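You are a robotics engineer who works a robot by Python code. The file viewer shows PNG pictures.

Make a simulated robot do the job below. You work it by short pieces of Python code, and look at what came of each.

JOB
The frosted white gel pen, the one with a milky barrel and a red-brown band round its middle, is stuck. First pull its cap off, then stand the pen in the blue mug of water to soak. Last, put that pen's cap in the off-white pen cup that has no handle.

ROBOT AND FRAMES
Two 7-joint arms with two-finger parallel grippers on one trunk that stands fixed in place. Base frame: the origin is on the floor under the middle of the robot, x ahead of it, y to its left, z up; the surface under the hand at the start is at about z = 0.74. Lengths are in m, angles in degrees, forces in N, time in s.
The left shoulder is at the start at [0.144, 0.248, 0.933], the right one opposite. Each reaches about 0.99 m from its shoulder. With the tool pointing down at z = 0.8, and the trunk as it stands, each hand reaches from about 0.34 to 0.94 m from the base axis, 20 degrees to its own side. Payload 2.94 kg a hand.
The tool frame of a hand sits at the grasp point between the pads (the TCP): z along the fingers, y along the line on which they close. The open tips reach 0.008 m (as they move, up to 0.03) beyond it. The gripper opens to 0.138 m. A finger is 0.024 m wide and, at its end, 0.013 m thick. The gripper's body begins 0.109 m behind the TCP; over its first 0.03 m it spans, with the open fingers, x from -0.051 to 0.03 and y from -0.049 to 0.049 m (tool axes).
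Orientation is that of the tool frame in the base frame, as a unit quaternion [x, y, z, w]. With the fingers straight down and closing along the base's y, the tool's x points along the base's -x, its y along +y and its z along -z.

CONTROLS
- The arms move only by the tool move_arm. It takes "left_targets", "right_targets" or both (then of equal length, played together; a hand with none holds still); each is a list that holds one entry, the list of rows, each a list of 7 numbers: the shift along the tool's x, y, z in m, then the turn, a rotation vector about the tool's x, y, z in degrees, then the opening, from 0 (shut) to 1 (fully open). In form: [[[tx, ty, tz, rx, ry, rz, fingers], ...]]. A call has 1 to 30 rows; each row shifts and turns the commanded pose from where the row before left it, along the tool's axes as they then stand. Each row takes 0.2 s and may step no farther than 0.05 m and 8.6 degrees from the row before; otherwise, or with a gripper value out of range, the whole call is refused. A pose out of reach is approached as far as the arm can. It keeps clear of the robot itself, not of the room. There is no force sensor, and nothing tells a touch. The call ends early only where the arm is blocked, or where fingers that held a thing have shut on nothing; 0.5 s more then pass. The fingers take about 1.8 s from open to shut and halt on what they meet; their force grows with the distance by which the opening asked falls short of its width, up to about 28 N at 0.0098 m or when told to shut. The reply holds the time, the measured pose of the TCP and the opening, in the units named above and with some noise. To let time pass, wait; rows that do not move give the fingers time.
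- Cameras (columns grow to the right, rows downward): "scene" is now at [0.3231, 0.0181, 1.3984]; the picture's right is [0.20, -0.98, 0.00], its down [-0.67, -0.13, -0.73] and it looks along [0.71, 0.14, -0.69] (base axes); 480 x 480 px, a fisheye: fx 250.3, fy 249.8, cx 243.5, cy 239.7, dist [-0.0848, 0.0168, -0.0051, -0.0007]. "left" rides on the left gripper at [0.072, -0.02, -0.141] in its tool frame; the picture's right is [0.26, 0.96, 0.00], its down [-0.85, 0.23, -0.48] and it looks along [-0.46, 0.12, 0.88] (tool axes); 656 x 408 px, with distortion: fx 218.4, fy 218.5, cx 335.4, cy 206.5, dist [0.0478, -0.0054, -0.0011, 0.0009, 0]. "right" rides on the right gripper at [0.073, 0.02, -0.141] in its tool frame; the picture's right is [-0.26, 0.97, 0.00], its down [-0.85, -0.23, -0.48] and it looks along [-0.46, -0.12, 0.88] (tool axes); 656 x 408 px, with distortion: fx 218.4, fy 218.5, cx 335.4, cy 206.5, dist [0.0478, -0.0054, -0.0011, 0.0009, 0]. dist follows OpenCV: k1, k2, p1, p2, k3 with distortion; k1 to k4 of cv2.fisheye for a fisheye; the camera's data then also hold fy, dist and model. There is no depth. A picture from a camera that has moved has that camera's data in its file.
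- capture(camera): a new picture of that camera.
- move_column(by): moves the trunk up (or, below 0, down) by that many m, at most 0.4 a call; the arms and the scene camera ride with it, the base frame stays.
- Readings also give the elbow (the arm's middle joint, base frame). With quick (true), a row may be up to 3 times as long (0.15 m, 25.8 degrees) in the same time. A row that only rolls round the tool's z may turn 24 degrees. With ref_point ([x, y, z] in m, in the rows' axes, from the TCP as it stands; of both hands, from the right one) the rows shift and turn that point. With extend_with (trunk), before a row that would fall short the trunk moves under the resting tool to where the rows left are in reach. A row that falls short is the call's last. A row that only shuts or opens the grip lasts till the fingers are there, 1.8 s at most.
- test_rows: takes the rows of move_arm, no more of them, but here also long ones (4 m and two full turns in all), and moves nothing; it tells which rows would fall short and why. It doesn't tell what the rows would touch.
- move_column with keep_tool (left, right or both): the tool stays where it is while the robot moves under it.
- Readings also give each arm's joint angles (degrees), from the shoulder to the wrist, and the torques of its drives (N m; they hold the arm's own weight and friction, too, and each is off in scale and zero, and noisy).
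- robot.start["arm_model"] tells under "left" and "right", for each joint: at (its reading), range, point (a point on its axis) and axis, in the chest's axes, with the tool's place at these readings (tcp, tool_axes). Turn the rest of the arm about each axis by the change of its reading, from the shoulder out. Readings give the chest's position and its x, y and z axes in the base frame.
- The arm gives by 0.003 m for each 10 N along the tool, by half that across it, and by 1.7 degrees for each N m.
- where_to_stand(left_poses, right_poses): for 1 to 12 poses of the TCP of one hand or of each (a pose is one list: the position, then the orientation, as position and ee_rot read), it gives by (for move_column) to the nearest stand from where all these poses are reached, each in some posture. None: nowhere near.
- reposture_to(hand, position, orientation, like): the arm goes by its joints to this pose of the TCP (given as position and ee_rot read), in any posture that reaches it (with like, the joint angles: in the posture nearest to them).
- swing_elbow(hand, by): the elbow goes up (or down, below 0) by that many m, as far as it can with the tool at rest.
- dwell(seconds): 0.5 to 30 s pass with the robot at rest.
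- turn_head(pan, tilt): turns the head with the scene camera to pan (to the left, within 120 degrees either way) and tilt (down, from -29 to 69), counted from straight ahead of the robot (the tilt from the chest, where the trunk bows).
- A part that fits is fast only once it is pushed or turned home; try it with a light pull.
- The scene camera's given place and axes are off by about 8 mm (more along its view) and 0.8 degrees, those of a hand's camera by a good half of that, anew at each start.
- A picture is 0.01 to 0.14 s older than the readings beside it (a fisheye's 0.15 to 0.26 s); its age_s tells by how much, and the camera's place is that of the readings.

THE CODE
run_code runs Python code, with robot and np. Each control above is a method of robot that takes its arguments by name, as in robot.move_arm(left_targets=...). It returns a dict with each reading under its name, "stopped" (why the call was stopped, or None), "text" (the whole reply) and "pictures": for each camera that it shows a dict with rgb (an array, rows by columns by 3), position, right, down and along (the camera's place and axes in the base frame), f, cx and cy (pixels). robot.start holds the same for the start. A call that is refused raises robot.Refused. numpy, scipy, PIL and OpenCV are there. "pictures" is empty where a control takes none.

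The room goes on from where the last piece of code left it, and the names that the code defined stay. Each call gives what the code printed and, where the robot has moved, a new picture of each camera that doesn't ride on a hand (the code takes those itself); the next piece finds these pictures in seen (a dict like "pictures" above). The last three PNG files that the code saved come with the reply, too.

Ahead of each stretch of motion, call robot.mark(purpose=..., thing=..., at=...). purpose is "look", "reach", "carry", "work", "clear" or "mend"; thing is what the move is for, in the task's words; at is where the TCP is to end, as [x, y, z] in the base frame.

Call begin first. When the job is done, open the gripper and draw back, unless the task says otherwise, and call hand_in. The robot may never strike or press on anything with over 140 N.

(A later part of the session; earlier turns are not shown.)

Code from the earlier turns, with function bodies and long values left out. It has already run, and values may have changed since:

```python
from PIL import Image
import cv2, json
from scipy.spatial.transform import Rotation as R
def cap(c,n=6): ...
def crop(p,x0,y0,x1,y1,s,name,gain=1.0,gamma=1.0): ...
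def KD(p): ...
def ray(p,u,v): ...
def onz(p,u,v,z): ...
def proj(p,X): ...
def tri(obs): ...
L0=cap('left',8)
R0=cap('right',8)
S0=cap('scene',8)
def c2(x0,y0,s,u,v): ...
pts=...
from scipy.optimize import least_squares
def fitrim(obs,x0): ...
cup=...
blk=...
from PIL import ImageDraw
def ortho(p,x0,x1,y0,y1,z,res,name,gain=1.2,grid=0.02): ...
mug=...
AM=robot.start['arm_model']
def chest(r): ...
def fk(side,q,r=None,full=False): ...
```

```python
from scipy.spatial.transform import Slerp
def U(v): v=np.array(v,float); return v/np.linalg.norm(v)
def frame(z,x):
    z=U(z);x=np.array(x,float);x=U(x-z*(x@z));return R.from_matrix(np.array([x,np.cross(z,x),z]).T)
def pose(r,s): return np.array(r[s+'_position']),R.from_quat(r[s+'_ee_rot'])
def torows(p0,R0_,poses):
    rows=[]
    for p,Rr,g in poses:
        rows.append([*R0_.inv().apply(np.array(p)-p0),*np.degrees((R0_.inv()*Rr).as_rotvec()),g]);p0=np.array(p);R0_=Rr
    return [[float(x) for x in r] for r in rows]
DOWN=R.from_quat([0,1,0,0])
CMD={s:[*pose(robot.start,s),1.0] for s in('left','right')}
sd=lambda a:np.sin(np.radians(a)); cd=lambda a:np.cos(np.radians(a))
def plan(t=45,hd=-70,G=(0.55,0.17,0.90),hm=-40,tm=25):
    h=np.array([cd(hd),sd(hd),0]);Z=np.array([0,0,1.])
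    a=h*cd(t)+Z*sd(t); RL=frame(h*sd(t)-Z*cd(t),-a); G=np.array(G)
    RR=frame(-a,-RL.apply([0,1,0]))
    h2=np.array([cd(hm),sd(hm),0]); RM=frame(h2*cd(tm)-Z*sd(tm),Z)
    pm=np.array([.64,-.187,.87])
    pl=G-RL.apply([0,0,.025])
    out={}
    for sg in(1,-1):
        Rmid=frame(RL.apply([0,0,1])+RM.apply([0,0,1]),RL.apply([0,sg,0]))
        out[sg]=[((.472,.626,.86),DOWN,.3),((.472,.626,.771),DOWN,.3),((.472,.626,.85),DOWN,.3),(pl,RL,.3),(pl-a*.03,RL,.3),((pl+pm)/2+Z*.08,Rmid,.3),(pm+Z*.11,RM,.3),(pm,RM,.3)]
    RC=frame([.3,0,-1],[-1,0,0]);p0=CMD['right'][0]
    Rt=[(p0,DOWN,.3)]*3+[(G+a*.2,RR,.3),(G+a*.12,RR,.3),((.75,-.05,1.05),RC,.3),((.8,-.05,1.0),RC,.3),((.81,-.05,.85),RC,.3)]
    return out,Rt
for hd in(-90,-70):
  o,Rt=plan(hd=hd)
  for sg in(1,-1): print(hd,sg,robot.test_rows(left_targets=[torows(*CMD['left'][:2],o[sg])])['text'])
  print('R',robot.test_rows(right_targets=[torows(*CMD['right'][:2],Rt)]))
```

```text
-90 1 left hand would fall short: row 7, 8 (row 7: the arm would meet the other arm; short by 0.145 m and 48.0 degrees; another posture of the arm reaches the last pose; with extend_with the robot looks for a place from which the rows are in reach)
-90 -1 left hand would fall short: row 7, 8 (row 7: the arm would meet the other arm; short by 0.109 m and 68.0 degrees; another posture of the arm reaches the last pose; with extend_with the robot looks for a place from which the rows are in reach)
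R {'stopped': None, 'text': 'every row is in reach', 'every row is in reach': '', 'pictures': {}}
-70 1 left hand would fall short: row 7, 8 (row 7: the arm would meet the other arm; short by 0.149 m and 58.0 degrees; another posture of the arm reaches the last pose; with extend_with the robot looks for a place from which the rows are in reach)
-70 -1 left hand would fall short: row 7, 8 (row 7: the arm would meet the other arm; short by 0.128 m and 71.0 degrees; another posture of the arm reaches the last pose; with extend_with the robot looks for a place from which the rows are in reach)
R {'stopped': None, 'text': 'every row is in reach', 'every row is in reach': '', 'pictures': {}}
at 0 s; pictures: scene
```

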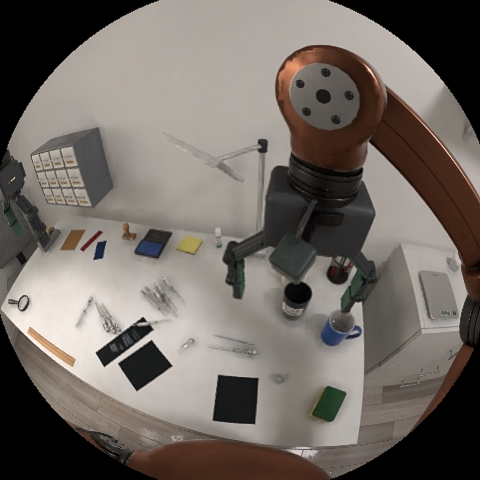

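```python
def ik(side,p,Rr,q0,r=None):
    rg=np.array(AM[side]['range']);q0=np.clip(q0,rg[:,0]+.1,rg[:,1]-.1)
    def f(q):
        a,b=fk(side,q,r)
        return np.r_[(a-p)*100,(R.from_matrix(b)*Rr.inv()).as_rotvec()*20,(q-q0)*.004,(q-rg.mean(1))/(rg[:,1]-rg[:,0])*.2]
    s=least_squares(f,q0,bounds=(rg[:,0],rg[:,1]),max_nfev=30);return s.x,np.linalg.norm(s.fun[:6])
def sim(side,poses,r=None,n=5):
    r=r or robot.start
    q=np.array(r[side+'_joint angles']);p0,Ra=pose(r,side)
    for p,Rr,g in poses:
        p=np.array(p)
        for s in np.linspace(0,1,n+1)[1:]:
            q,e=ik(side,p0+(p-p0)*s,Ra*R.from_rotvec((Ra.inv()*Rr).as_rotvec()*s),q,r)
        pts=fk(side,q,r,True)[2]
        print(side,np.round(q),round(e,2),'elb',pts[3].round(2),'wr',pts[5].round(2));p0,Ra=p,Rr
o,Rt=plan(hd=-80)
for sg in(1,-1):
    print(sg,robot.test_rows(left_targets=[torows(*CMD['left'][:2],o[sg])],right_targets=[torows(*CMD['right'][:2],Rt)])['text'])
    sim('left',o[sg])
sim('right',Rt)
```

```text
1 every row is in reach
left [ 50. 134. -40. 107. 127. -79.   1.] 0.0 elb [0.13 0.54 1.17] wr [0.47 0.63 1.12]
left [ 48. 130. -48. 112. 121. -67.   4.] 0.0 elb [0.14 0.56 1.15] wr [0.47 0.63 1.03]
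left [ 53. 133. -42. 108. 125. -78.   2.] 0.0 elb [0.13 0.55 1.16] wr [0.47 0.63 1.11]
left [ 77. 103. -31. 130. 139. -59. -29.] 0.0 elb [0.25 0.59 1.05] wr [0.52 0.37 1.1 ]
left [ 68. 107. -26. 130. 142. -57. -36.] 0.0 elb [0.22 0.6  1.06] wr [0.51 0.39 1.08]
left [ 93.  68. -37. 140.  81. -65. -62.] 0.0 elb [0.44 0.5  0.98] wr [0.48 0.17 1.13]
left [114.  40. -70. 125.  38. -72. -98.] 0.0 elb [0.53 0.31 1.03] wr [ 0.46 -0.04  1.09]
left [104.  38. -79. 127.  22. -71. -94.] 0.0 elb [0.53 0.31 0.95] wr [ 0.46 -0.04  0.98]
-1 left hand would fall short: row 7, 8 (row 7: joint 2, 7 at its end (1 is at the shoulder); short by 0.023 m and 13.0 degrees; another posture of the arm reaches the last pose; with extend_with the robot looks for a place from which the rows are in reach)
left [ 50. 134. -40. 107. 127. -79.   1.] 0.0 elb [0.13 0.54 1.17] wr [0.47 0.63 1.12]
left [ 48. 130. -48. 112. 121. -67.   4.] 0.0 elb [0.14 0.56 1.15] wr [0.47 0.63 1.03]
left [ 53. 133. -42. 108. 125. -78.   2.] 0.0 elb [0.13 0.55 1.16] wr [0.47 0.63 1.11]
left [ 77. 103. -31. 130. 139. -59. -29.] 0.0 elb [0.25 0.59 1.05] wr [0.52 0.37 1.1 ]
left [ 68. 107. -26. 130. 142. -57. -36.] 0.0 elb [0.22 0.6  1.06] wr [0.51 0.39 1.08]
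left [ 96.  71. -41. 140.  82. -61. 118.] 0.0 elb [0.43 0.5  1.  ] wr [0.48 0.17 1.13]
left [  73.  -23.  -13.  118.    0. -103.  172.] 5.04 elb [0.38 0.02 0.74] wr [ 0.49 -0.    1.07]
left [ 52. -23. -25. 121.  -4. -90. 172.] 3.48 elb [0.31 0.05 0.66] wr [ 0.48 -0.01  0.96]
right [ 146.   49.  -75.   74.  -53.  115. -112.] 0.0 elb [ 0.43 -0.32  1.21] wr [ 0.51 -0.02  1.38]
right [ 146.   49.  -75.   74.  -53.  115. -112.] 0.0 elb [ 0.43 -0.32  1.21] wr [ 0.51 -0.02  1.38]
right [ 146.   49.  -75.   74.  -53.  115. -112.] 0.0 elb [ 0.43 -0.32  1.21] wr [ 0.51 -0.02  1.38]
right [ 112.   59.  -55.   89.  -49.   78. -127.] 0.0 elb [ 0.48 -0.42  1.05] wr [ 0.61 -0.15  1.22]
right [ 108.   53.  -56.   93.  -56.   71. -123.] 0.0 elb [ 0.5  -0.39  1.02] wr [ 0.6  -0.09  1.17]
right [ 135.   44.  -76.   54.  -82.  102. -139.] 0.0 elb [ 0.48 -0.3   1.16] wr [ 0.68 -0.05  1.3 ]
right [ 131.   40.  -77.   48.  -84.   97. -143.] 0.0 elb [ 0.5  -0.28  1.13] wr [ 0.73 -0.05  1.25]
right [ 119.   43.  -80.   61.  -88.   85. -135.] 0.0 elb [ 0.52 -0.32  1.06] wr [ 0.74 -0.05  1.1 ]
at 0 s; pictures: scene
```

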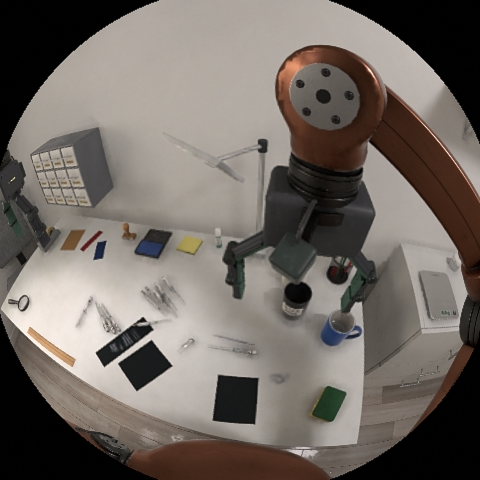

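```python
LAST=robot.start
def ease(n,a=.25):
    t=np.linspace(0,1,n+1)[1:];v=1/(1-a)
    return np.where(t<a,v*t*t/(2*a),np.where(t>1-a,1-v*(1-t)**2/(2*a),v*(t-a/2)))
def line(side,p,Rr=None,g=None,n=8,via=None,gfast=True):
    p0,Ra,g0=CMD[side];p=np.array(p,float);Rr=Ra if Rr is None else Rr;g=g0 if g is None else g
    out=[]
    for s in ease(n):
        q=p0+(p-p0)*s if via is None else (1-s)**2*p0+2*s*(1-s)*np.array(via)+s*s*p
        out.append((q,Ra*R.from_rotvec((Ra.inv()*Rr).as_rotvec()*s),g if gfast else g0+(g-g0)*s))
    return out
def go(left=None,right=None,test=False,**kw):
    global LAST
    for s,ps in(('left',left),('right',right)):
        if ps:
            rows=torows(*CMD[s][:2],ps);kw[s+'_targets']=[rows];A=np.array(rows)
            if test: print(s,len(rows),'max step',np.linalg.norm(A[:,:3],axis=1).max().round(4),np.linalg.norm(A[:,3:6],axis=1).max().round(2))
    if test: print(robot.test_rows(**kw)['text']);return
    r=robot.move_arm(**kw);LAST=r
    for s,ps in(('left',left),('right',right)):
        if ps:
            CMD[s]=[np.array(ps[-1][0]),ps[-1][1],ps[-1][2]];p,Rr=pose(r,s)
            print(s,'pos',p,'err mm',((p-CMD[s][0])*1e3).round(1),'deg',np.degrees((Rr*CMD[s][1].inv()).as_rotvec()).round(2),'w',r[s+'_gripper_width'],'q',r[s+'_joint angles'],'tq',r[s+'_joint torques'],'elb',r[s+'_elbow'])
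    print('stopped',r['stopped'],'clock',r['clock'],'chest',r['chest position'])
    if r['stopped']: print(r['text'])
    return r
robot.mark(purpose='reach',thing='frosted white gel pen',at=[.473,.626,.771])
r=go(left=line('left',[.473,.626,.83],DOWN,.22,n=12,via=[.473,.626,.98]))
print(r['text'])
L1=cap('left');S1=cap('scene');r1=r
crop(L1,0,0,656,408,2,'a.png',1.4)
ortho(L1,.42,.64,.52,.70,.745,.00025,'b.png')
```

```text
left pos [0.4715 0.6251 0.829 ] err mm [-1.5 -0.9 -1. ] deg [0.   0.   0.11] w 0.0303 q [53.5, 131.6, -44.9, 109.3, 123.4, -76.1, 3.2] tq [6.5, 18.55, 9.24, -4.82, -1.16, 0.05, -0.01] elb [0.1281, 0.5533, 1.1547]
stopped None clock 3.1 chest [0.1163, -0.0001, 0.9409]
clock: 3.1
left_position: [0.4715, 0.6251, 0.829]
left_ee_rot: [-0.001, 1.0, 0.0, 0.0]
left_gripper_width: 0.0303
left_joint angles: [53.5, 131.6, -44.9, 109.3, 123.4, -76.1, 3.2]
left_joint torques: [6.5, 18.55, 9.24, -4.82, -1.16, 0.05, -0.01]
left_elbow: [0.1281, 0.5533, 1.1547]
right_position: [0.5095, -0.0183, 1.1201]
right_ee_rot: [-0.001, 1.0, 0.0, -0.001]
right_gripper_width: 0.1381
right_joint angles: [146.6, 48.7, -75.1, 73.9, -53.2, 115.2, -112.5]
right_joint torques: [20.56, 5.87, 6.78, -6.7, 1.01, -0.06, -0.03]
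right_elbow: [0.4331, -0.3162, 1.2143]
left joints allow a turn about the tool's z of: [180.0, -180.0]
trunk travel left (down, up): [-0.111, 0.623]
chest position: [0.1163, -0.0001, 0.9409]
chest axes: [[0.9467, -0.0001, -0.3221], [-0.0001, 1.0, -0.0003], [0.3221, 0.0003, 0.9467]]
head pan, tilt: [11.4, 43.2]
at 3 s; pictures: scene, a.png, b.png
```

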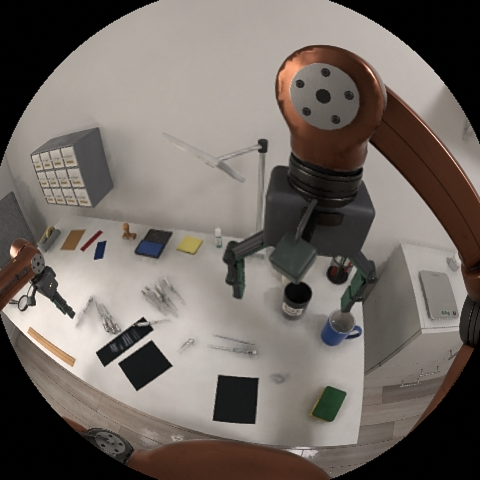

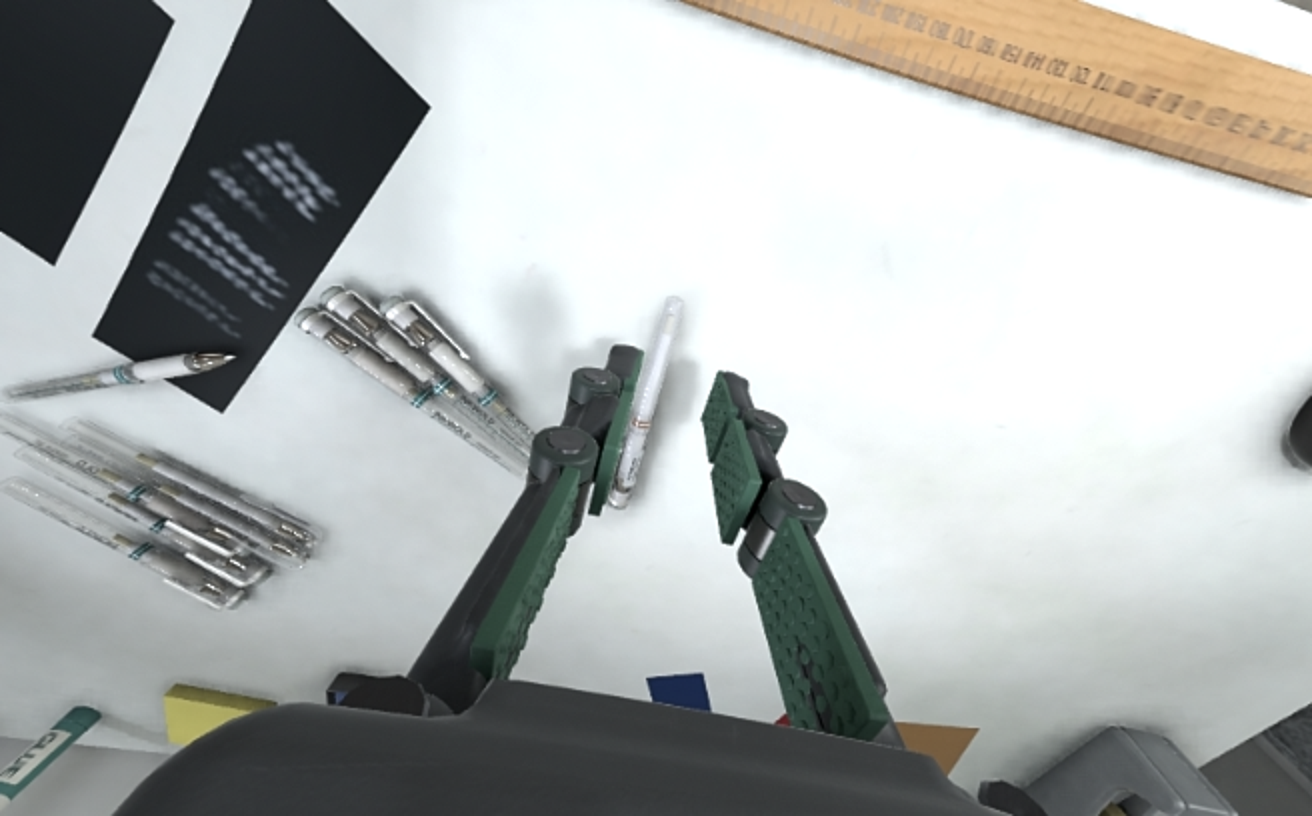

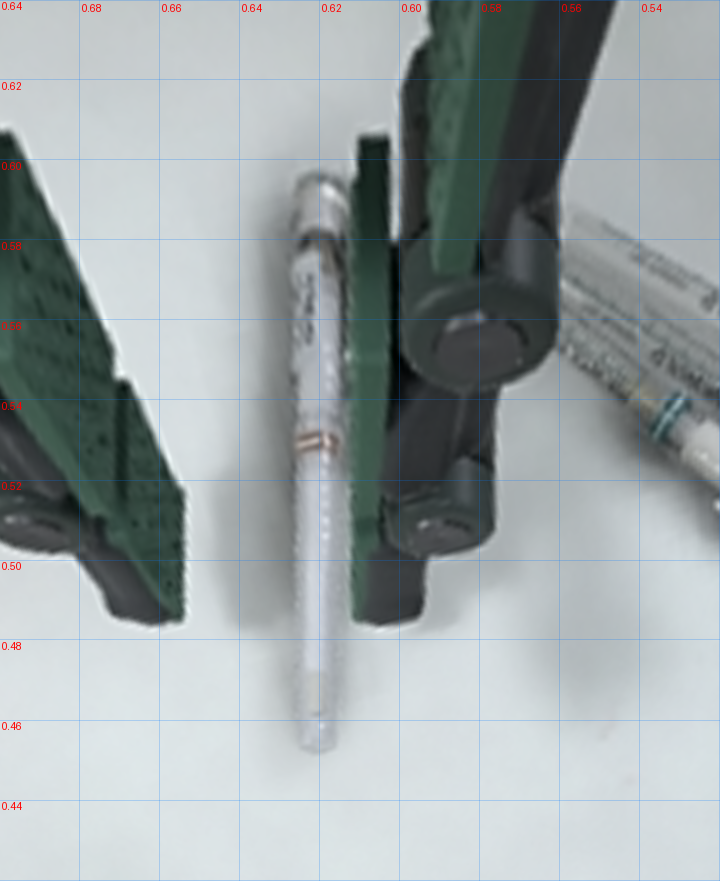

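```python
def tiles(items,name,half=10,s=14,cols=4,gain=1.5):
    W=2*half*s+s;rows=(len(items)+cols-1)//cols
    sheet=Image.new('RGB',(cols*W,rows*W))
    for i,(p,u,v) in enumerate(items):
        M=np.array([[1/s,0,u-(W/2-.5)/s],[0,1/s,v-(W/2-.5)/s]])
        a=cv2.warpAffine(p['rgb'].astype(np.float32),M,(W,W),flags=cv2.INTER_CUBIC|cv2.WARP_INVERSE_MAP)
        im=Image.fromarray(np.clip(255*(np.clip(a,0,255)/255)**(1/gain),0,255).astype(np.uint8));d=ImageDraw.Draw(im)
        c=W/2;d.line([(c-8,c),(c+8,c)],fill='red');d.line([(c,c-8),(c,c+8)],fill='red');d.text((3,3),f'{i}: {u:.1f},{v:.1f}',fill='red');d.rectangle([0,0,W-1,W-1],outline='blue')
        sheet.paste(im,((i%cols)*W,(i//cols)*W))
    sheet.save(name)
def sub(p,u,v,w=4):
    g=p['rgb'].mean(2).astype(np.float32)
    q=cv2.cornerSubPix(g,np.array([[[u,v]]],np.float32),(w,w),(-1,-1),(3,50,.001))[0,0];return (p,float(q[0]),float(q[1]))
h=lambda p,u,v:sub(p,u/2-.25,v/2-.25,3)
F={
'sa':[h(L0,519,266),h(L1,93,336),h(R0,1014,194),h(S0,307,659)],
'sb':[h(L0,559,302),h(L1,222,413),h(R0,1065,210),h(S0,286,634)],
'sc':[h(L0,683,167),h(L1,430,107),h(S0,192,705)],
'sd':[h(L0,644,118),h(S0,209,733)],
'ca':[h(L0,518,233),h(L1,54,266),h(R0,1012,157),h(S0,303,680)],
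'cb':[h(L0,599,141),h(L1,174,20),h(S0,236,727)],
'cc':[h(L0,438,151),h(R0,919,119),h(S0,345,732)],
'cd':[h(L0,520,39),h(S0,274,781)],
'da':[h(L0,306,118),h(R0,785,174),h(S0,436,750)],
'db':[h(L0,190,95),h(R0,690,217),h(S0,517,755)],
'dc':[h(R0,637,63),h(S0,510,848)],
'ba':[h(L0,733,468),h(L1,647,678),h(S0,193,485+35)][:2],
'bb':[h(L0,764,465),h(L1,703,673)],
}
allp=[o for k in F for o in F[k]]
tiles(allp,'a.png',half=7,s=11,cols=8,gain=1.2)
crop(L1,270,160,420,290,9,'b.png',1,0.7)
fing=[(L0,485/2,331/2),(L0,482/2,392/2),(L0,861/2,430/2),(L0,832/2,472/2),(R0,865/2,321/2),(R0,867/2,381/2),(R0,497/2,416/2),(R0,523/2,460/2)]
tiles(fing,'c.png')
```

```text
at 3 s; pictures: a.png, b.png, c.png
```

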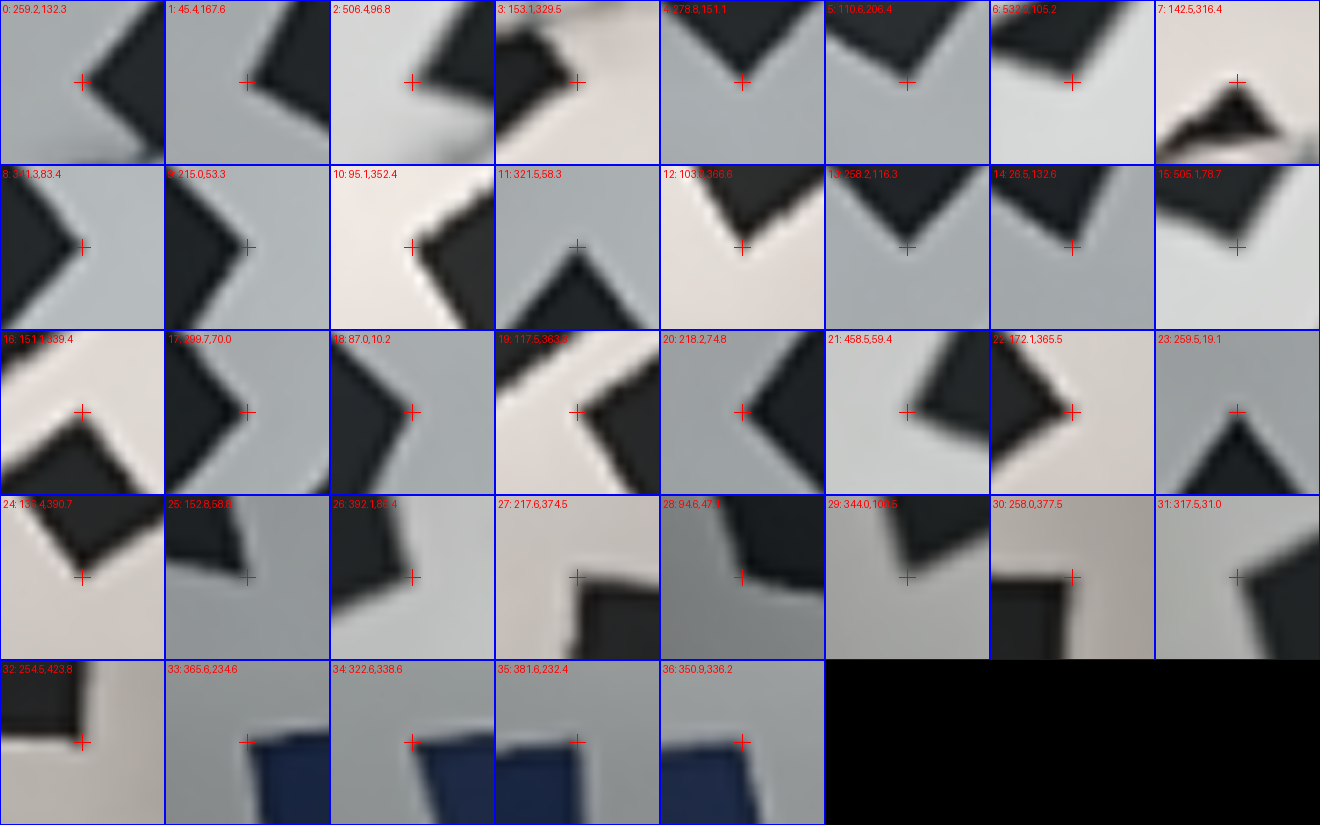

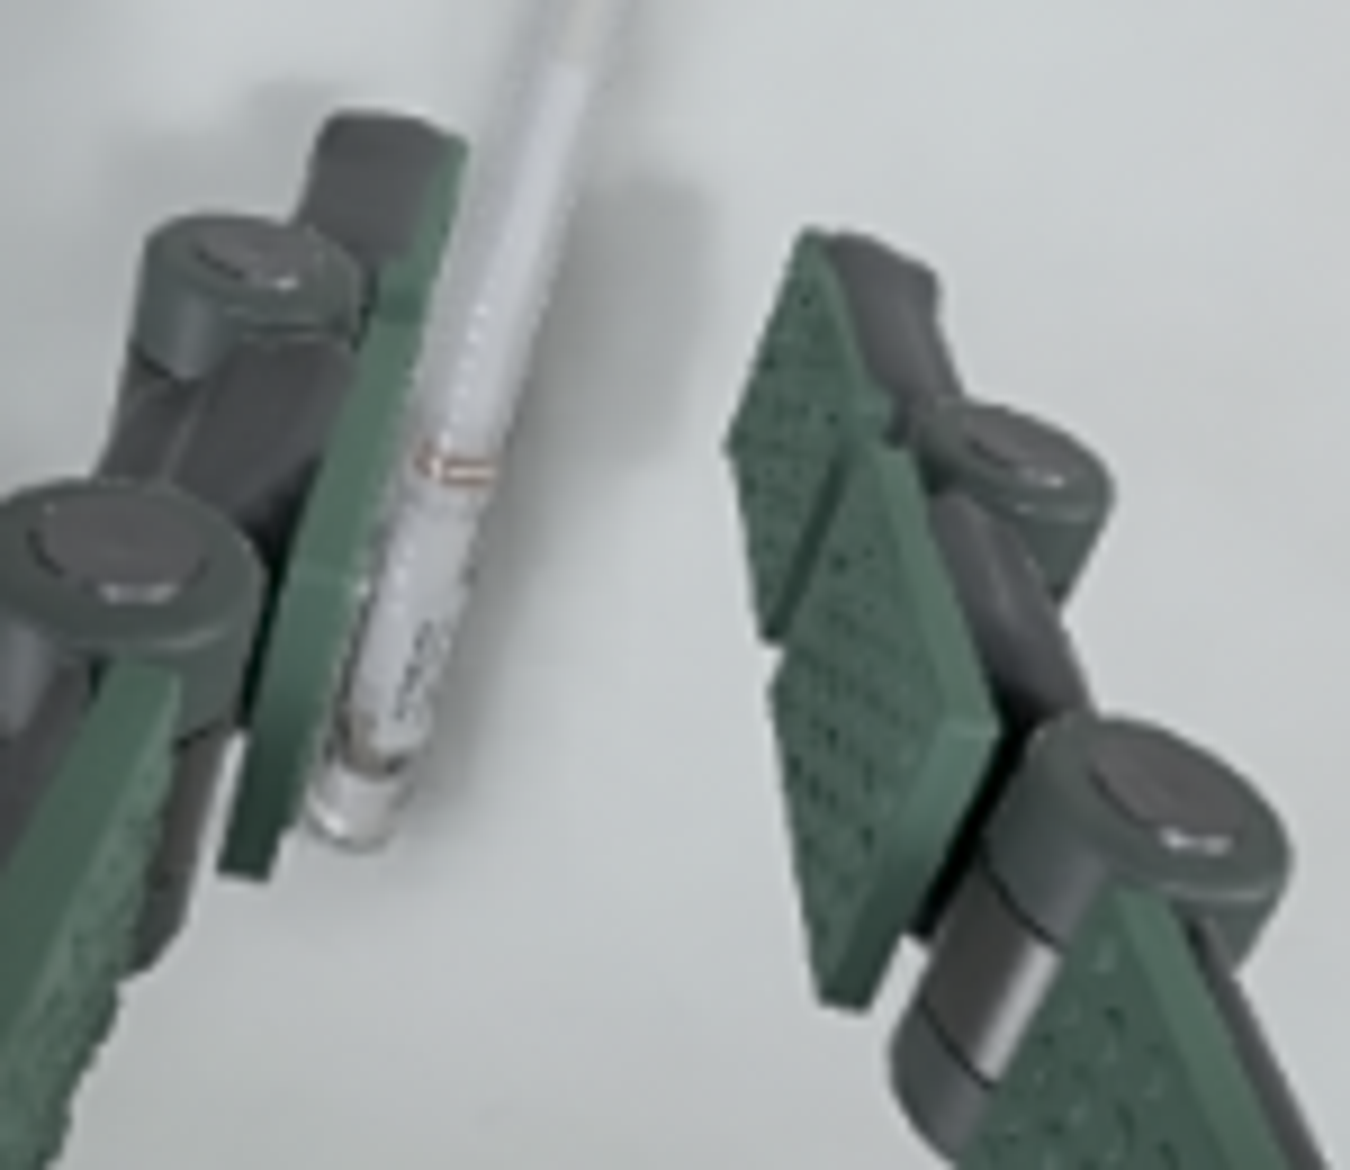

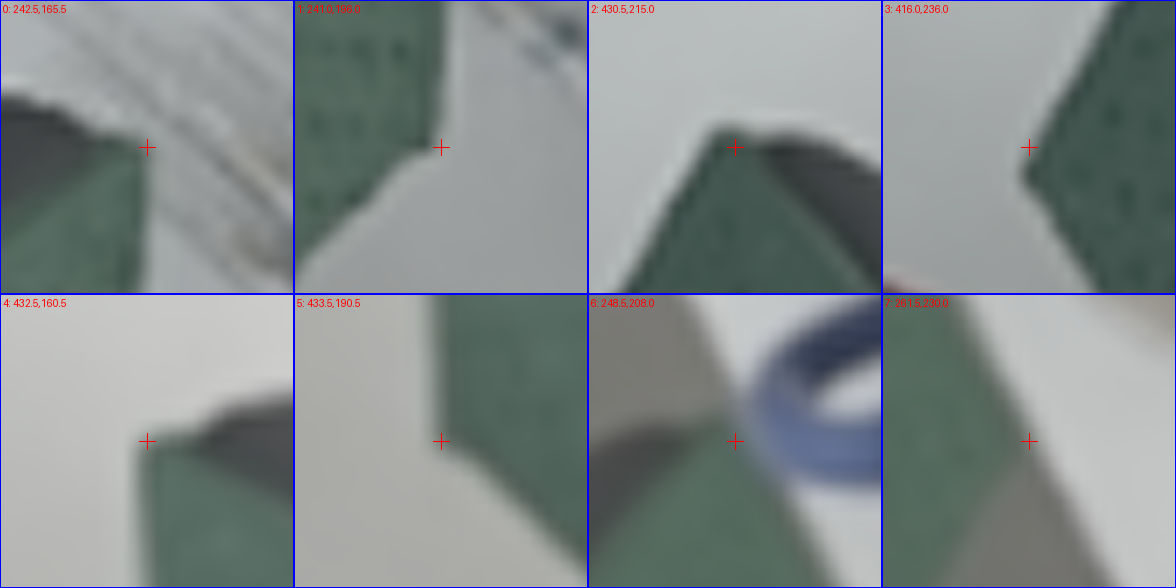

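```python
def tag(p,c,r): p['cam']=c;p['r']=r;return p
tag(L0,'left',robot.start);tag(R0,'right',robot.start);tag(S0,'scene',robot.start);tag(L1,'left',r1);tag(S1,'scene',r1)
CAL={c:np.zeros(6) for c in('left','right','scene')}
def adj(p,x=None):
    x=CAL[p['cam']] if x is None else x
    M=np.array([p['right'],p['down'],p['along']]).T;q=dict(p)
    q['position']=p['position']+M@x[:3];M=M@R.from_rotvec(x[3:]).as_matrix()
    q['right'],q['down'],q['along']=M.T;return q
# finger corners: (pic,u,v,sx,sy,key)
FG=[(L0,242.6,165.0,1,-1,0),(L0,240.6,196.0,-1,-1,0),(L0,429.1,213.3,1,1,0),(L0,415.2,237.9,-1,1,0),
    (R0,431.7,160.2,1,1,0),(R0,433.2,190.6,-1,1,0),(R0,248.0,205.8,1,-1,0),(R0,261.4,230.6,-1,-1,0),
    (L1,*c2(270,160,9,471,142),1,-1,1),(L1,*c2(270,160,9,803,226),1,1,1),(L1,*c2(270,160,9,722,446),-1,1,1)]
def BA(F,FG,nz):
    pics={id(o[0]):o[0] for k in F for o in F[k]};ids=list(pics);keys=list(F);cams=list(CAL)
    x0=np.r_[np.zeros(18),.741,.012,[.008]+[.028]*(nz-1),np.zeros(6*len(ids)),np.ravel([onz(*F[k][0],.74)[:2] for k in keys])]
    o1=20+nz;o2=o1+6*len(ids)
    def f(x):
        C={c:x[6*i:6*i+6] for i,c in enumerate(cams)}
        Q={i:adj(pics[i],C[pics[i]['cam']]+x[o1+6*j:o1+6*j+6]) for j,i in enumerate(ids)};res=[]
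        for j,k in enumerate(keys):
            for p,u,v in F[k]: res+=list((proj(Q[id(p)],[*x[o2+2*j:o2+2*j+2],x[18]])[0]-[u,v])/.3)
        for p,u,v,sx,sy,k in FG:
            t,Rr=pose(p['r'],p['cam']);w=p['r'][p['cam']+'_gripper_width']
            res+=list((proj(adj(p,C[p['cam']]),t+Rr.apply([sx*x[19],sy*w/2,x[20+k]]))[0]-[u,v])/.6)
        for c in cams: res+=list(C[c]/(np.array([.003]*3+[.005]*3)*(2 if c=='scene' else 1)))
        res+=list(x[o1:o2]/np.tile([.0003]*3+[.001]*3,len(ids)))+[(x[19]-.012)/.001,(x[20]-.008)/.0005]
        return np.array(res)
    s=least_squares(f,x0,x_scale=.001);sig=np.sqrt(np.diag(np.linalg.inv(s.jac.T@s.jac)))
    for i,c in enumerate(cams): CAL[c]=s.x[6*i:6*i+6];print(c,(CAL[c][:3]*1e3).round(1),np.degrees(CAL[c][3:]).round(2),(sig[6*i:6*i+3]*1e3).round(1))
    print('table,a,zt',s.x[18:o1],sig[18:o1],'rms',np.sqrt(np.mean(s.fun**2)),np.abs(s.fun).max());return s
s=BA(F,FG,2);print(s.fun.round(1))
A1=adj(L1);A0=adj(L0)
print('band',tri([(A0,*c2(340,110,14,487,592)),(A1,*c2(270,160,9,455,467))]))
ortho(A1,.42,.62,.56,.68,.745,.0002,'a.png',1.2,.01)
ortho(A0,.42,.62,.56,.68,.745,.0002,'b.png',1.2,.01)
```

```text
left [ 0.4 -2.   2.3] [ 0.14 -0.45 -0.28] [0.4 0.4 0.6]
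right [-3.6 -0.6  2. ] [-0.25  0.06  0.11] [0.5 0.6 0.7]
scene [ 3.6  1.8 -1.4] [-0.82  0.17  0.04] [3.5 3.5 2.6]
table,a,zt [0.7403 0.0119 0.0078 0.0242] [0.0011 0.0002 0.0005 0.001 ] rms 0.7140818093572915 2.9927734856814445
[-0.4 -0.4  0.8 -0.1 -1.  -0.3  0.8  0.1  0.1 -0.2  0.2 -0.3  0.2  0.5
  0.7  0.2  0.2 -0.2 -0.1  0.1 -0.3 -0.2  0.   0.2 -0.   0.5 -0.2  0.9
 -0.4 -0.3  1.   0.3 -0.1  0.1 -0.1  0.6 -0.1 -0.2 -0.7 -0.5  0.3 -0.1
 -0.1  0.2  0.1  0.2 -0.2  0.2 -0.4  0.4 -0.4 -0.2  0.7  0.   0.3 -0.3
 -0.   0.1 -0.2 -0.2 -0.2 -0.1 -0.2 -0.1 -0.2 -0.4 -0.1 -0.8  0.1  0.6
 -0.2 -0.2  0.1  0.2 -1.6  1.4 -1.7  0.4 -2.5 -0.5 -2.  -0.4 -0.6 -0.8
 -0.1 -0.8  0.4  1.  -0.1  0.4  2.9 -0.9  2.8 -0.4  3.   0.5  0.1 -0.7
  0.8  0.5 -1.6 -1.  -1.2 -0.2  0.7 -0.9  0.2  0.4  0.6  0.3 -0.2 -1.4
  0.3  0.1 -0.4  0.1  0.2 -0.1 -0.9 -0.6  0.4 -0.4 -0.1  0.1  0.7  0.5
  0.2  0.2 -0.1 -0.2  0.2  0.6  0.   0.  -0.  -0.1  0.   0.  -0.1 -0.3]
band (array([0.5225, 0.6183, 0.7523]), [1.3517185491820237e-05, 1.3517185491401201e-05])
at 3 s; pictures: a.png, b.png
```

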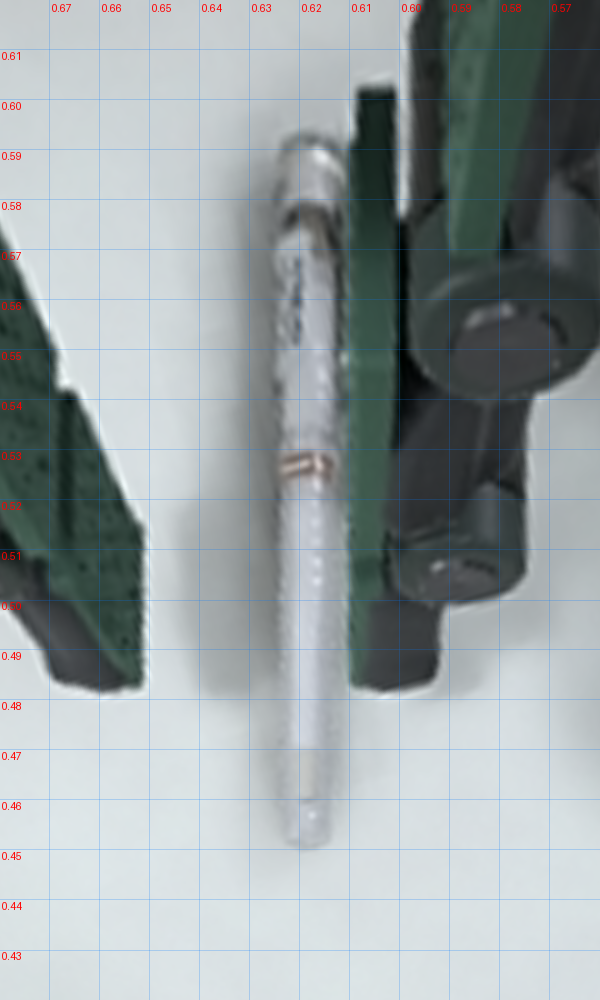

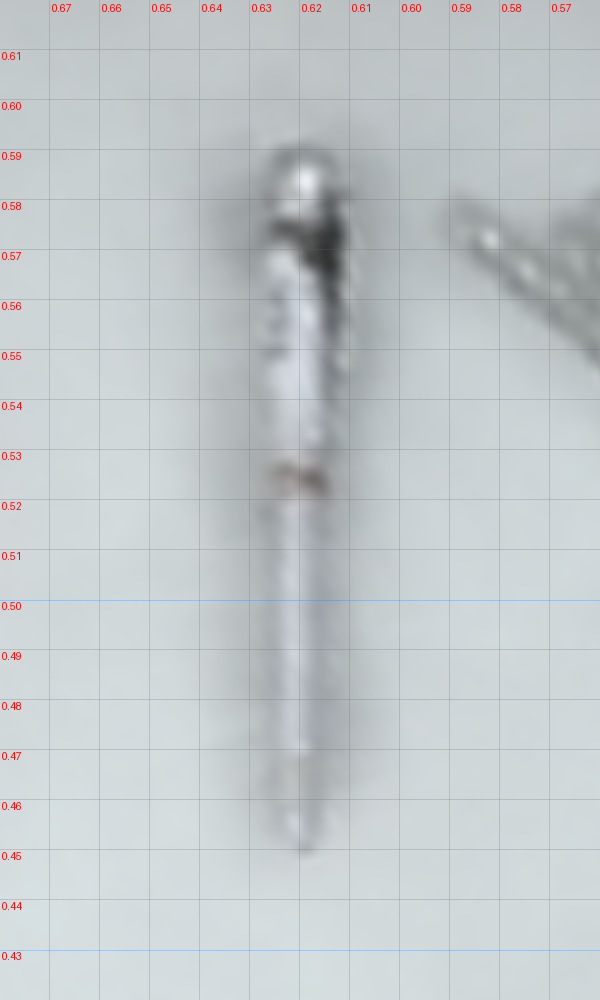

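```python
def intool(p,side=None):
    q=adj(p);t,Rr=pose(p['r'],side or p['cam'])
    q['position']=Rr.inv().apply(q['position']-t)
    for k in('right','down','along'): q[k]=Rr.inv().apply(q[k])
    return q
def onax(q,u,v,ax,val):
    d=ray(q,u,v);return q['position']+d*(val-q['position'][ax])/d[ax]
T0=intool(L0);T1=intool(L1)
for xk in(.012,.014,.016):
    print(xk,'open',onax(T0,235/2,437/2,0,xk),onax(T0,1052/2,610/2,0,xk),'\n   w30',onax(T1,283.0,220.1,0,xk),onax(T1,400.7,247.9,0,xk),'\n   base',onax(T1,385/2,697/2,0,xk),onax(T1,1005/2,803/2,0,xk))
print('tips',[onax(T0,u,v,0,sx*.012) for p,u,v,sx,sy,k in FG[:4]],[onax(T1,u,v,0,sx*.012) for p,u,v,sx,sy,k in FG[8:]])
def planeview(q,xv,name,yr=(-.11,.11),zr=(-.13,.05),res=.0002,gam=.6):
    ys=np.arange(*yr,res);zs=np.arange(zr[1],zr[0],-res)
    Zg,Yg=np.meshgrid(zs,ys,indexing='ij');G=np.stack([np.full_like(Zg,xv),Yg,Zg],-1)
    uv=proj(q,G.reshape(-1,3)).reshape(*Zg.shape,2).astype(np.float32)
    a=cv2.remap(q['rgb'].astype(np.float32),uv[...,0],uv[...,1],cv2.INTER_CUBIC)
    im=Image.fromarray((255*(np.clip(a,0,255)/255)**gam).astype(np.uint8));d=ImageDraw.Draw(im,'RGBA')
    for z in np.arange(np.ceil(zr[0]*100)/100,zr[1],.01): r=(zr[1]-z)/res;d.line([(0,r),(im.width,r)],fill=(0,120,255,70));d.text((2,r),f'{z:.2f}',fill='red')
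    for y in np.arange(np.ceil(yr[0]*100)/100,yr[1],.01): c=(y-yr[0])/res;d.line([(c,0),(c,im.height)],fill=(0,120,255,70));d.text((c+2,2),f'{y:.2f}',fill='red')
    im.save(name)
planeview(T0,.012,'a.png');planeview(T1,.012,'b.png');planeview(intool(S0,'right'),.012,'c.png')
```

```text
0.012 open [ 0.012  -0.084  -0.0675] [ 0.012   0.0865 -0.0672] 
   w30 [ 0.012  -0.0307 -0.0498] [ 0.012   0.0293 -0.0502] 
   base [ 0.012  -0.0382 -0.1085] [ 0.012   0.0414 -0.1089]
0.014 open [ 0.014  -0.0819 -0.0697] [ 0.014   0.0831 -0.0694] 
   w30 [ 0.014  -0.0304 -0.0528] [ 0.014   0.0276 -0.0532] 
   base [ 0.014  -0.0376 -0.1095] [ 0.014   0.0394 -0.1098]
0.016 open [ 0.016  -0.0798 -0.0719] [ 0.016   0.0797 -0.0716] 
   w30 [ 0.016  -0.03   -0.0557] [ 0.016   0.026  -0.0561] 
   base [ 0.016  -0.037  -0.1105] [ 0.016   0.0373 -0.1108]
tips [array([ 0.012 , -0.069 ,  0.0093]), array([-0.012 , -0.0687,  0.0087]), array([0.012 , 0.0702, 0.0077]), array([-0.012 ,  0.0703,  0.0081])] [array([ 0.012 , -0.0164,  0.0218]), array([0.012 , 0.0135, 0.0224]), array([-0.012 ,  0.0136,  0.0243])]
at 3 s; pictures: a.png, b.png, c.png
```

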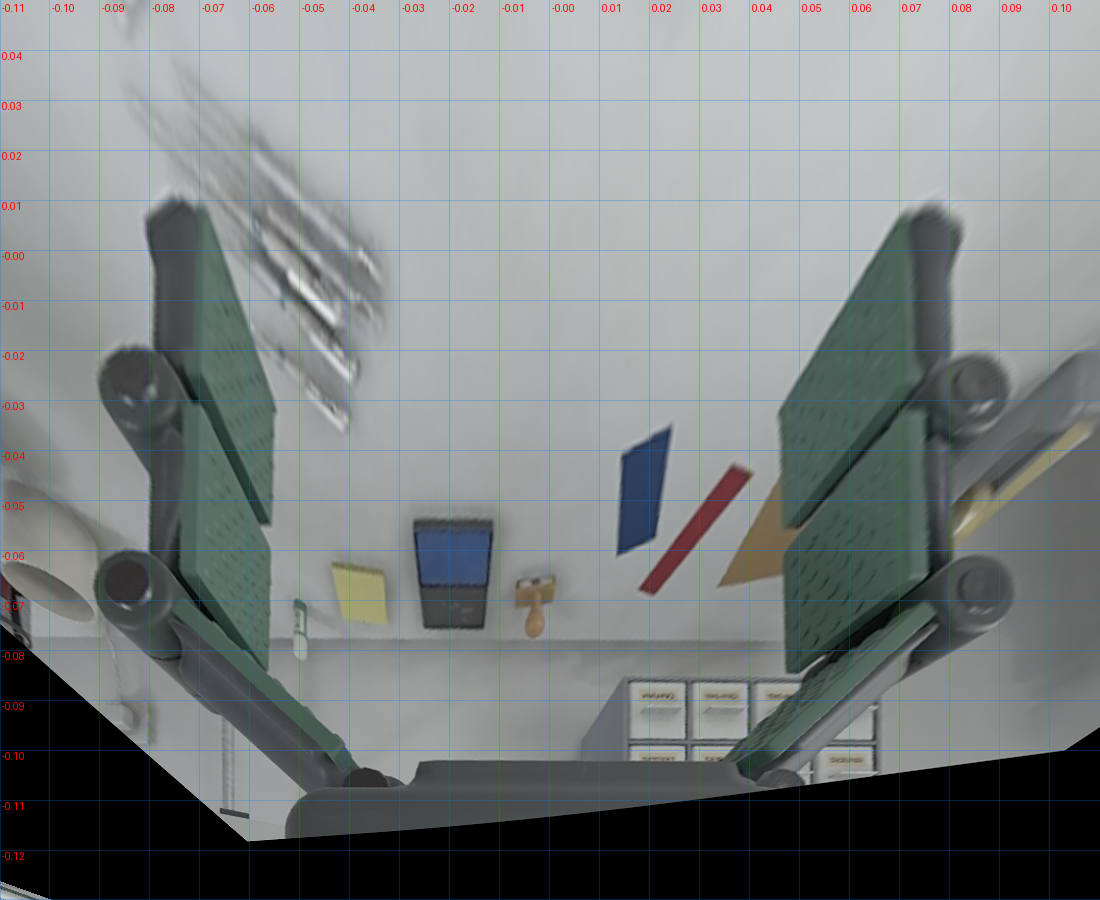

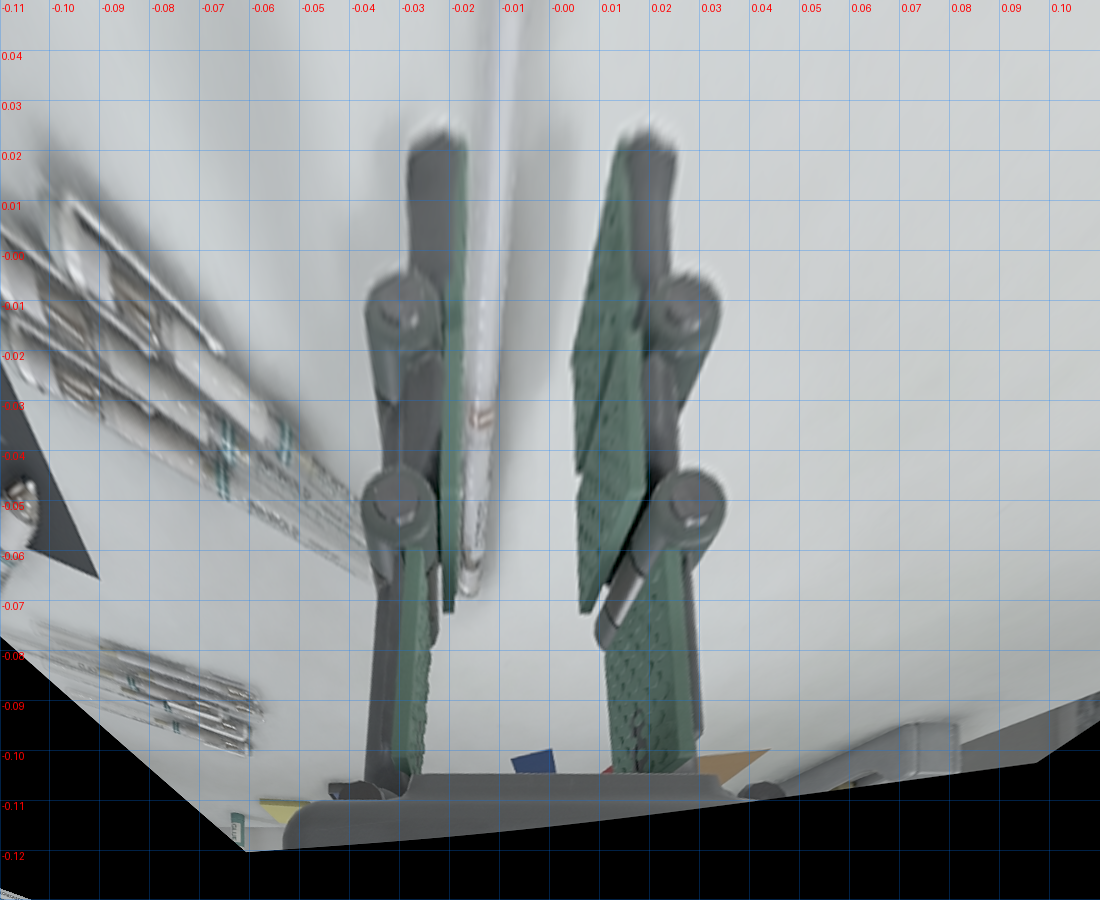

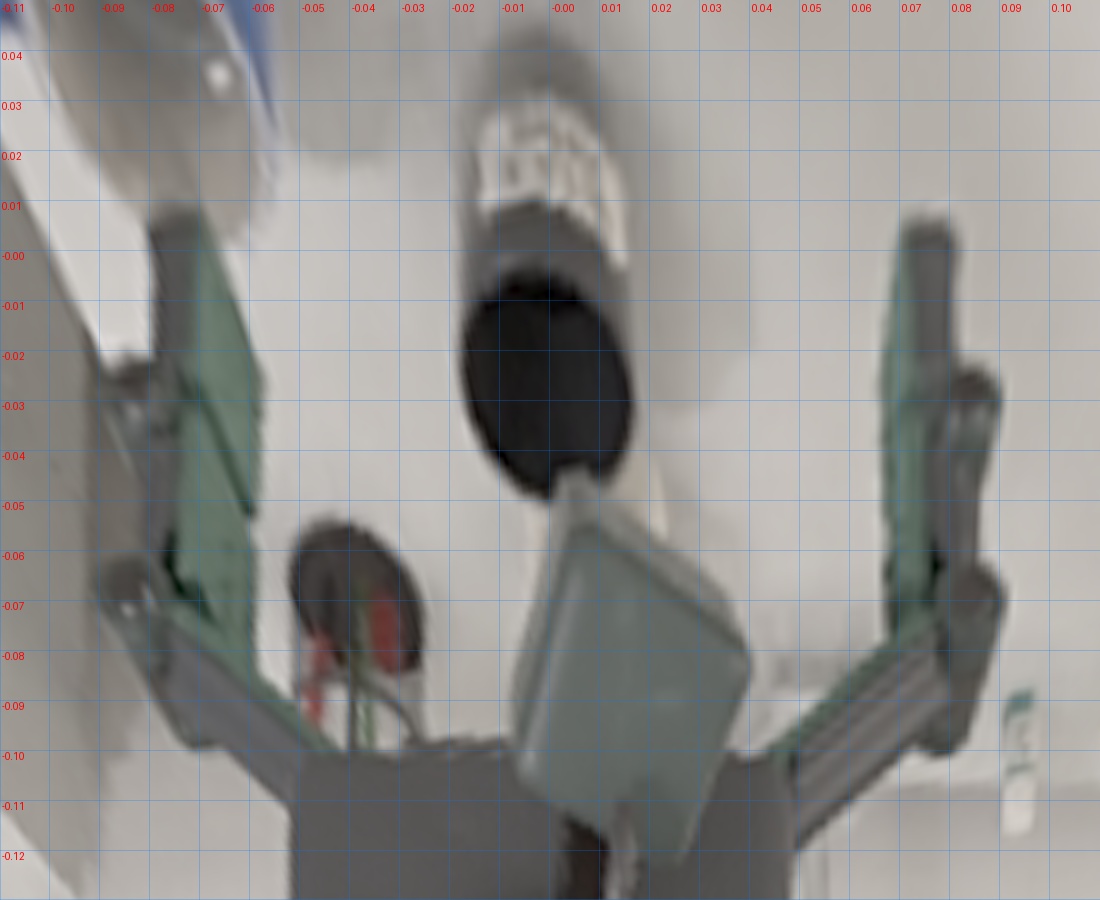

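```python
for p in (L0,L1,R0):
    t,Rr=pose(p['r'],p['cam']);print(p['position'],Rr.inv().apply(p['position']-t),Rr.inv().apply(p['right']),Rr.inv().apply(p['along']))
for i in range(4):
    r=robot.capture(camera='left');print(r.keys(),r['pictures']['left']['position'],r['pictures']['left']['along'],robot.capture(camera='right')['pictures']['right']['position'])
```

```text
[0.4143 0.4932 1.2984] [ 0.0732 -0.0189 -0.1398] [ 0.2626  0.9649 -0.0009] [-0.4586  0.1257  0.8797]
[0.4004 0.6044 0.9702] [ 0.0711 -0.0206 -0.1412] [0.2633 0.9646 0.0008] [-0.4595  0.1246  0.8794]
[0.4375 0.0018 1.2629] [ 0.0722  0.0203 -0.143 ] [-0.2626  0.965  -0.0012] [-0.4605 -0.1242  0.8789]
dict_keys(['stopped', 'text', 'taken', 'pictures']) [0.4004 0.6044 0.9702] [ 0.4592  0.1255 -0.8794] [0.4375 0.002  1.2633]
dict_keys(['stopped', 'text', 'taken', 'pictures']) [0.4004 0.6044 0.9702] [ 0.4592  0.1255 -0.8794] [0.4375 0.002  1.2633]
dict_keys(['stopped', 'text', 'taken', 'pictures']) [0.4004 0.6044 0.9702] [ 0.4592  0.1255 -0.8794] [0.4375 0.002  1.2633]
dict_keys(['stopped', 'text', 'taken', 'pictures']) [0.4004 0.6044 0.9702] [ 0.4592  0.1255 -0.8794] [0.4375 0.002  1.2633]
at 3 s; pictures: none, as the robot has not moved
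```

```python
MOUNT={}
for c,p,t in(('left',L1,[.072,-.02,-.141]),('right',R0,[.073,.02,-.141])):
    Rr=pose(p['r'],c)[1];MOUNT[c]=dict(position=np.array(t),**{k:Rr.inv().apply(p[k]) for k in('right','down','along')})
def intool(p,x=None):
    q=dict(p);q.update(MOUNT[p['cam']]);return adj(q,x)
def toolfromcam(p):
    m=MOUNT[p['cam']];Rr=R.from_matrix(np.array([p[k] for k in('right','down','along')]).T@np.array([m[k] for k in('right','down','along')]))
    return p['position']-Rr.apply(m['position']),Rr
def BA(F,FG,nz,pn=.0007):
    pics={id(o[0]):o[0] for k in F for o in F[k]};ids=list(pics);keys=list(F);cams=list(CAL)
    x0=np.r_[np.zeros(18),.741,.012,[.008]+[.028]*(nz-1),np.zeros(6*len(ids)),np.ravel([onz(*F[k][0],.74)[:2] for k in keys])]
    o1=20+nz;o2=o1+6*len(ids)
    def f(x):
        C={c:x[6*i:6*i+6] for i,c in enumerate(cams)}
        Q={i:adj(pics[i],C[pics[i]['cam']]+x[o1+6*j:o1+6*j+6]) for j,i in enumerate(ids)};res=[]
        for j,k in enumerate(keys):
            for p,u,v in F[k]: res+=list((proj(Q[id(p)],[*x[o2+2*j:o2+2*j+2],x[18]])[0]-[u,v])/.25)
        for p,u,v,sx,sy,k in FG:
            w=p['r'][p['cam']+'_gripper_width']
            res+=list((proj(intool(p,C[p['cam']]),[sx*x[19],sy*w/2,x[20+k]])[0]-[u,v])/.5)
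        for c in cams: res+=list(C[c]/(np.array([.003]*3+[.005]*3)*(2 if c=='scene' else 1)))
        res+=list(x[o1:o2]/np.tile([pn]*3+[.001]*3,len(ids)))+[(x[19]-.012)/.001,(x[20]-.008)/.0005]
        return np.array(res)
    s=least_squares(f,x0,x_scale=.001);sig=np.sqrt(np.diag(np.linalg.inv(s.jac.T@s.jac)))
    for i,c in enumerate(cams): CAL[c]=s.x[6*i:6*i+6];print(c,(CAL[c][:3]*1e3).round(1),np.degrees(CAL[c][3:]).round(2),(sig[6*i:6*i+3]*1e3).round(1))
    print('table,a,zt',s.x[18:o1],sig[18:o1],'rms',np.sqrt(np.mean(s.fun**2)),np.abs(s.fun).max())
    print((s.x[o1:o2].reshape(-1,6)*1e3).round(1));return s
s=BA(F,FG,2)
A1=adj(L1)
print(toolfromcam(L1)[0],r1['left_position'],CMD['left'][0])
ortho(A1,.42,.62,.56,.68,.7455,.0002,'a.png',1.2,.01)
```

```text
left [ 0.9 -3.4  3.4] [ 0.16 -0.38 -0.36] [0.4 0.5 0.6]
right [-2.3  0.9  0.8] [-0.2  -0.16 -0.09] [0.5 0.6 0.6]
scene [ 3.3  1.4 -1.6] [-0.88  0.2  -0.09] [3.3 3.3 2.5]
table,a,zt [0.7379 0.0119 0.0079 0.0287] [0.0013 0.0001 0.0005 0.0009] rms 0.47917015086829584 1.5381807105054626
[[-0.4  0.3 -0.2  0.1 -1.1 -0.6]
 [ 0.3 -0.4 -0.  -0.   0.7  0.5]
 [ 0.2 -0.   0.2 -0.1  0.   0.2]
 [ 0.   0.  -0.  -0.2  0.  -0. ]]
[0.4724 0.6245 0.8292] [0.4715, 0.6251, 0.829] [0.473 0.626 0.83 ]
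at 3 s; pictures: a.png
```

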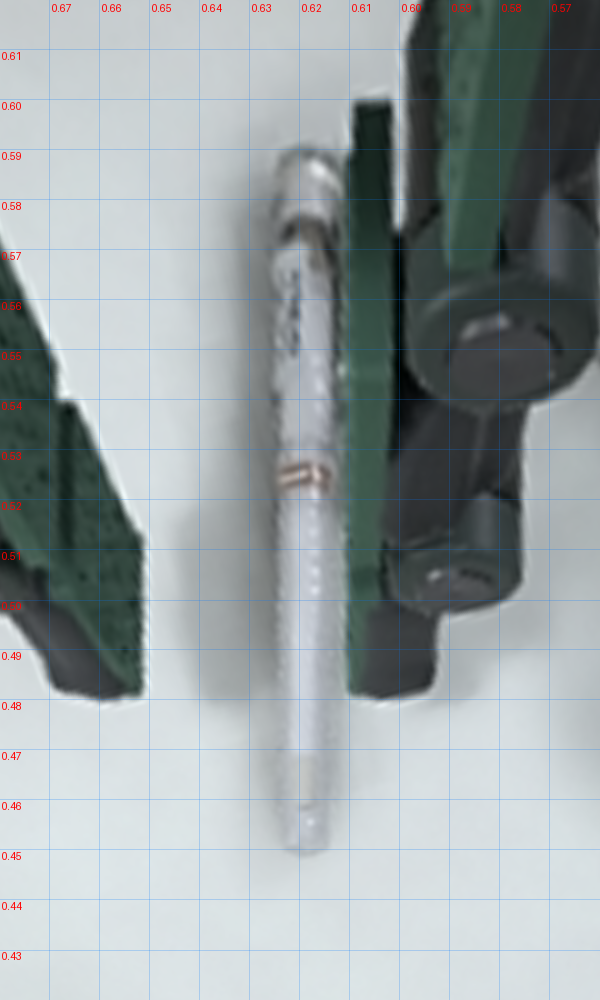

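```python
robot.mark(purpose='reach',thing='frosted white gel pen',at=[.472,.62,.767])
r=go(left=line('left',[.472,.6203,.768],DOWN,.155,n=6,via=[.472,.6203,.80]));r2=r
L2=tag(cap('left'),'left',r)
print(toolfromcam(L2)[0])
crop(L2,240,110,440,330,5,'a.png',1,.8)
ortho(adj(L2),.42,.62,.56,.68,.7445,.0002,'b.png',1.2,.01)
crop(L2,0,0,656,408,2,'c.png',1.2)
```

```text
left pos [0.4719 0.6215 0.7687] err mm [-0.1  1.2  0.7] deg [-0.11  0.    0.23] w 0.0214 q [51.0, 129.6, -49.5, 113.4, 119.7, -67.5, 5.4] tq [6.07, 18.3, 9.16, -4.57, -1.04, 0.12, 0.07] elb [0.1382, 0.5592, 1.1434]
stopped None clock 4.7 chest [0.1164, 0.0, 0.9408]
[0.4709 0.6215 0.7679]
at 5 s; pictures: scene, a.png, b.png, c.png
```

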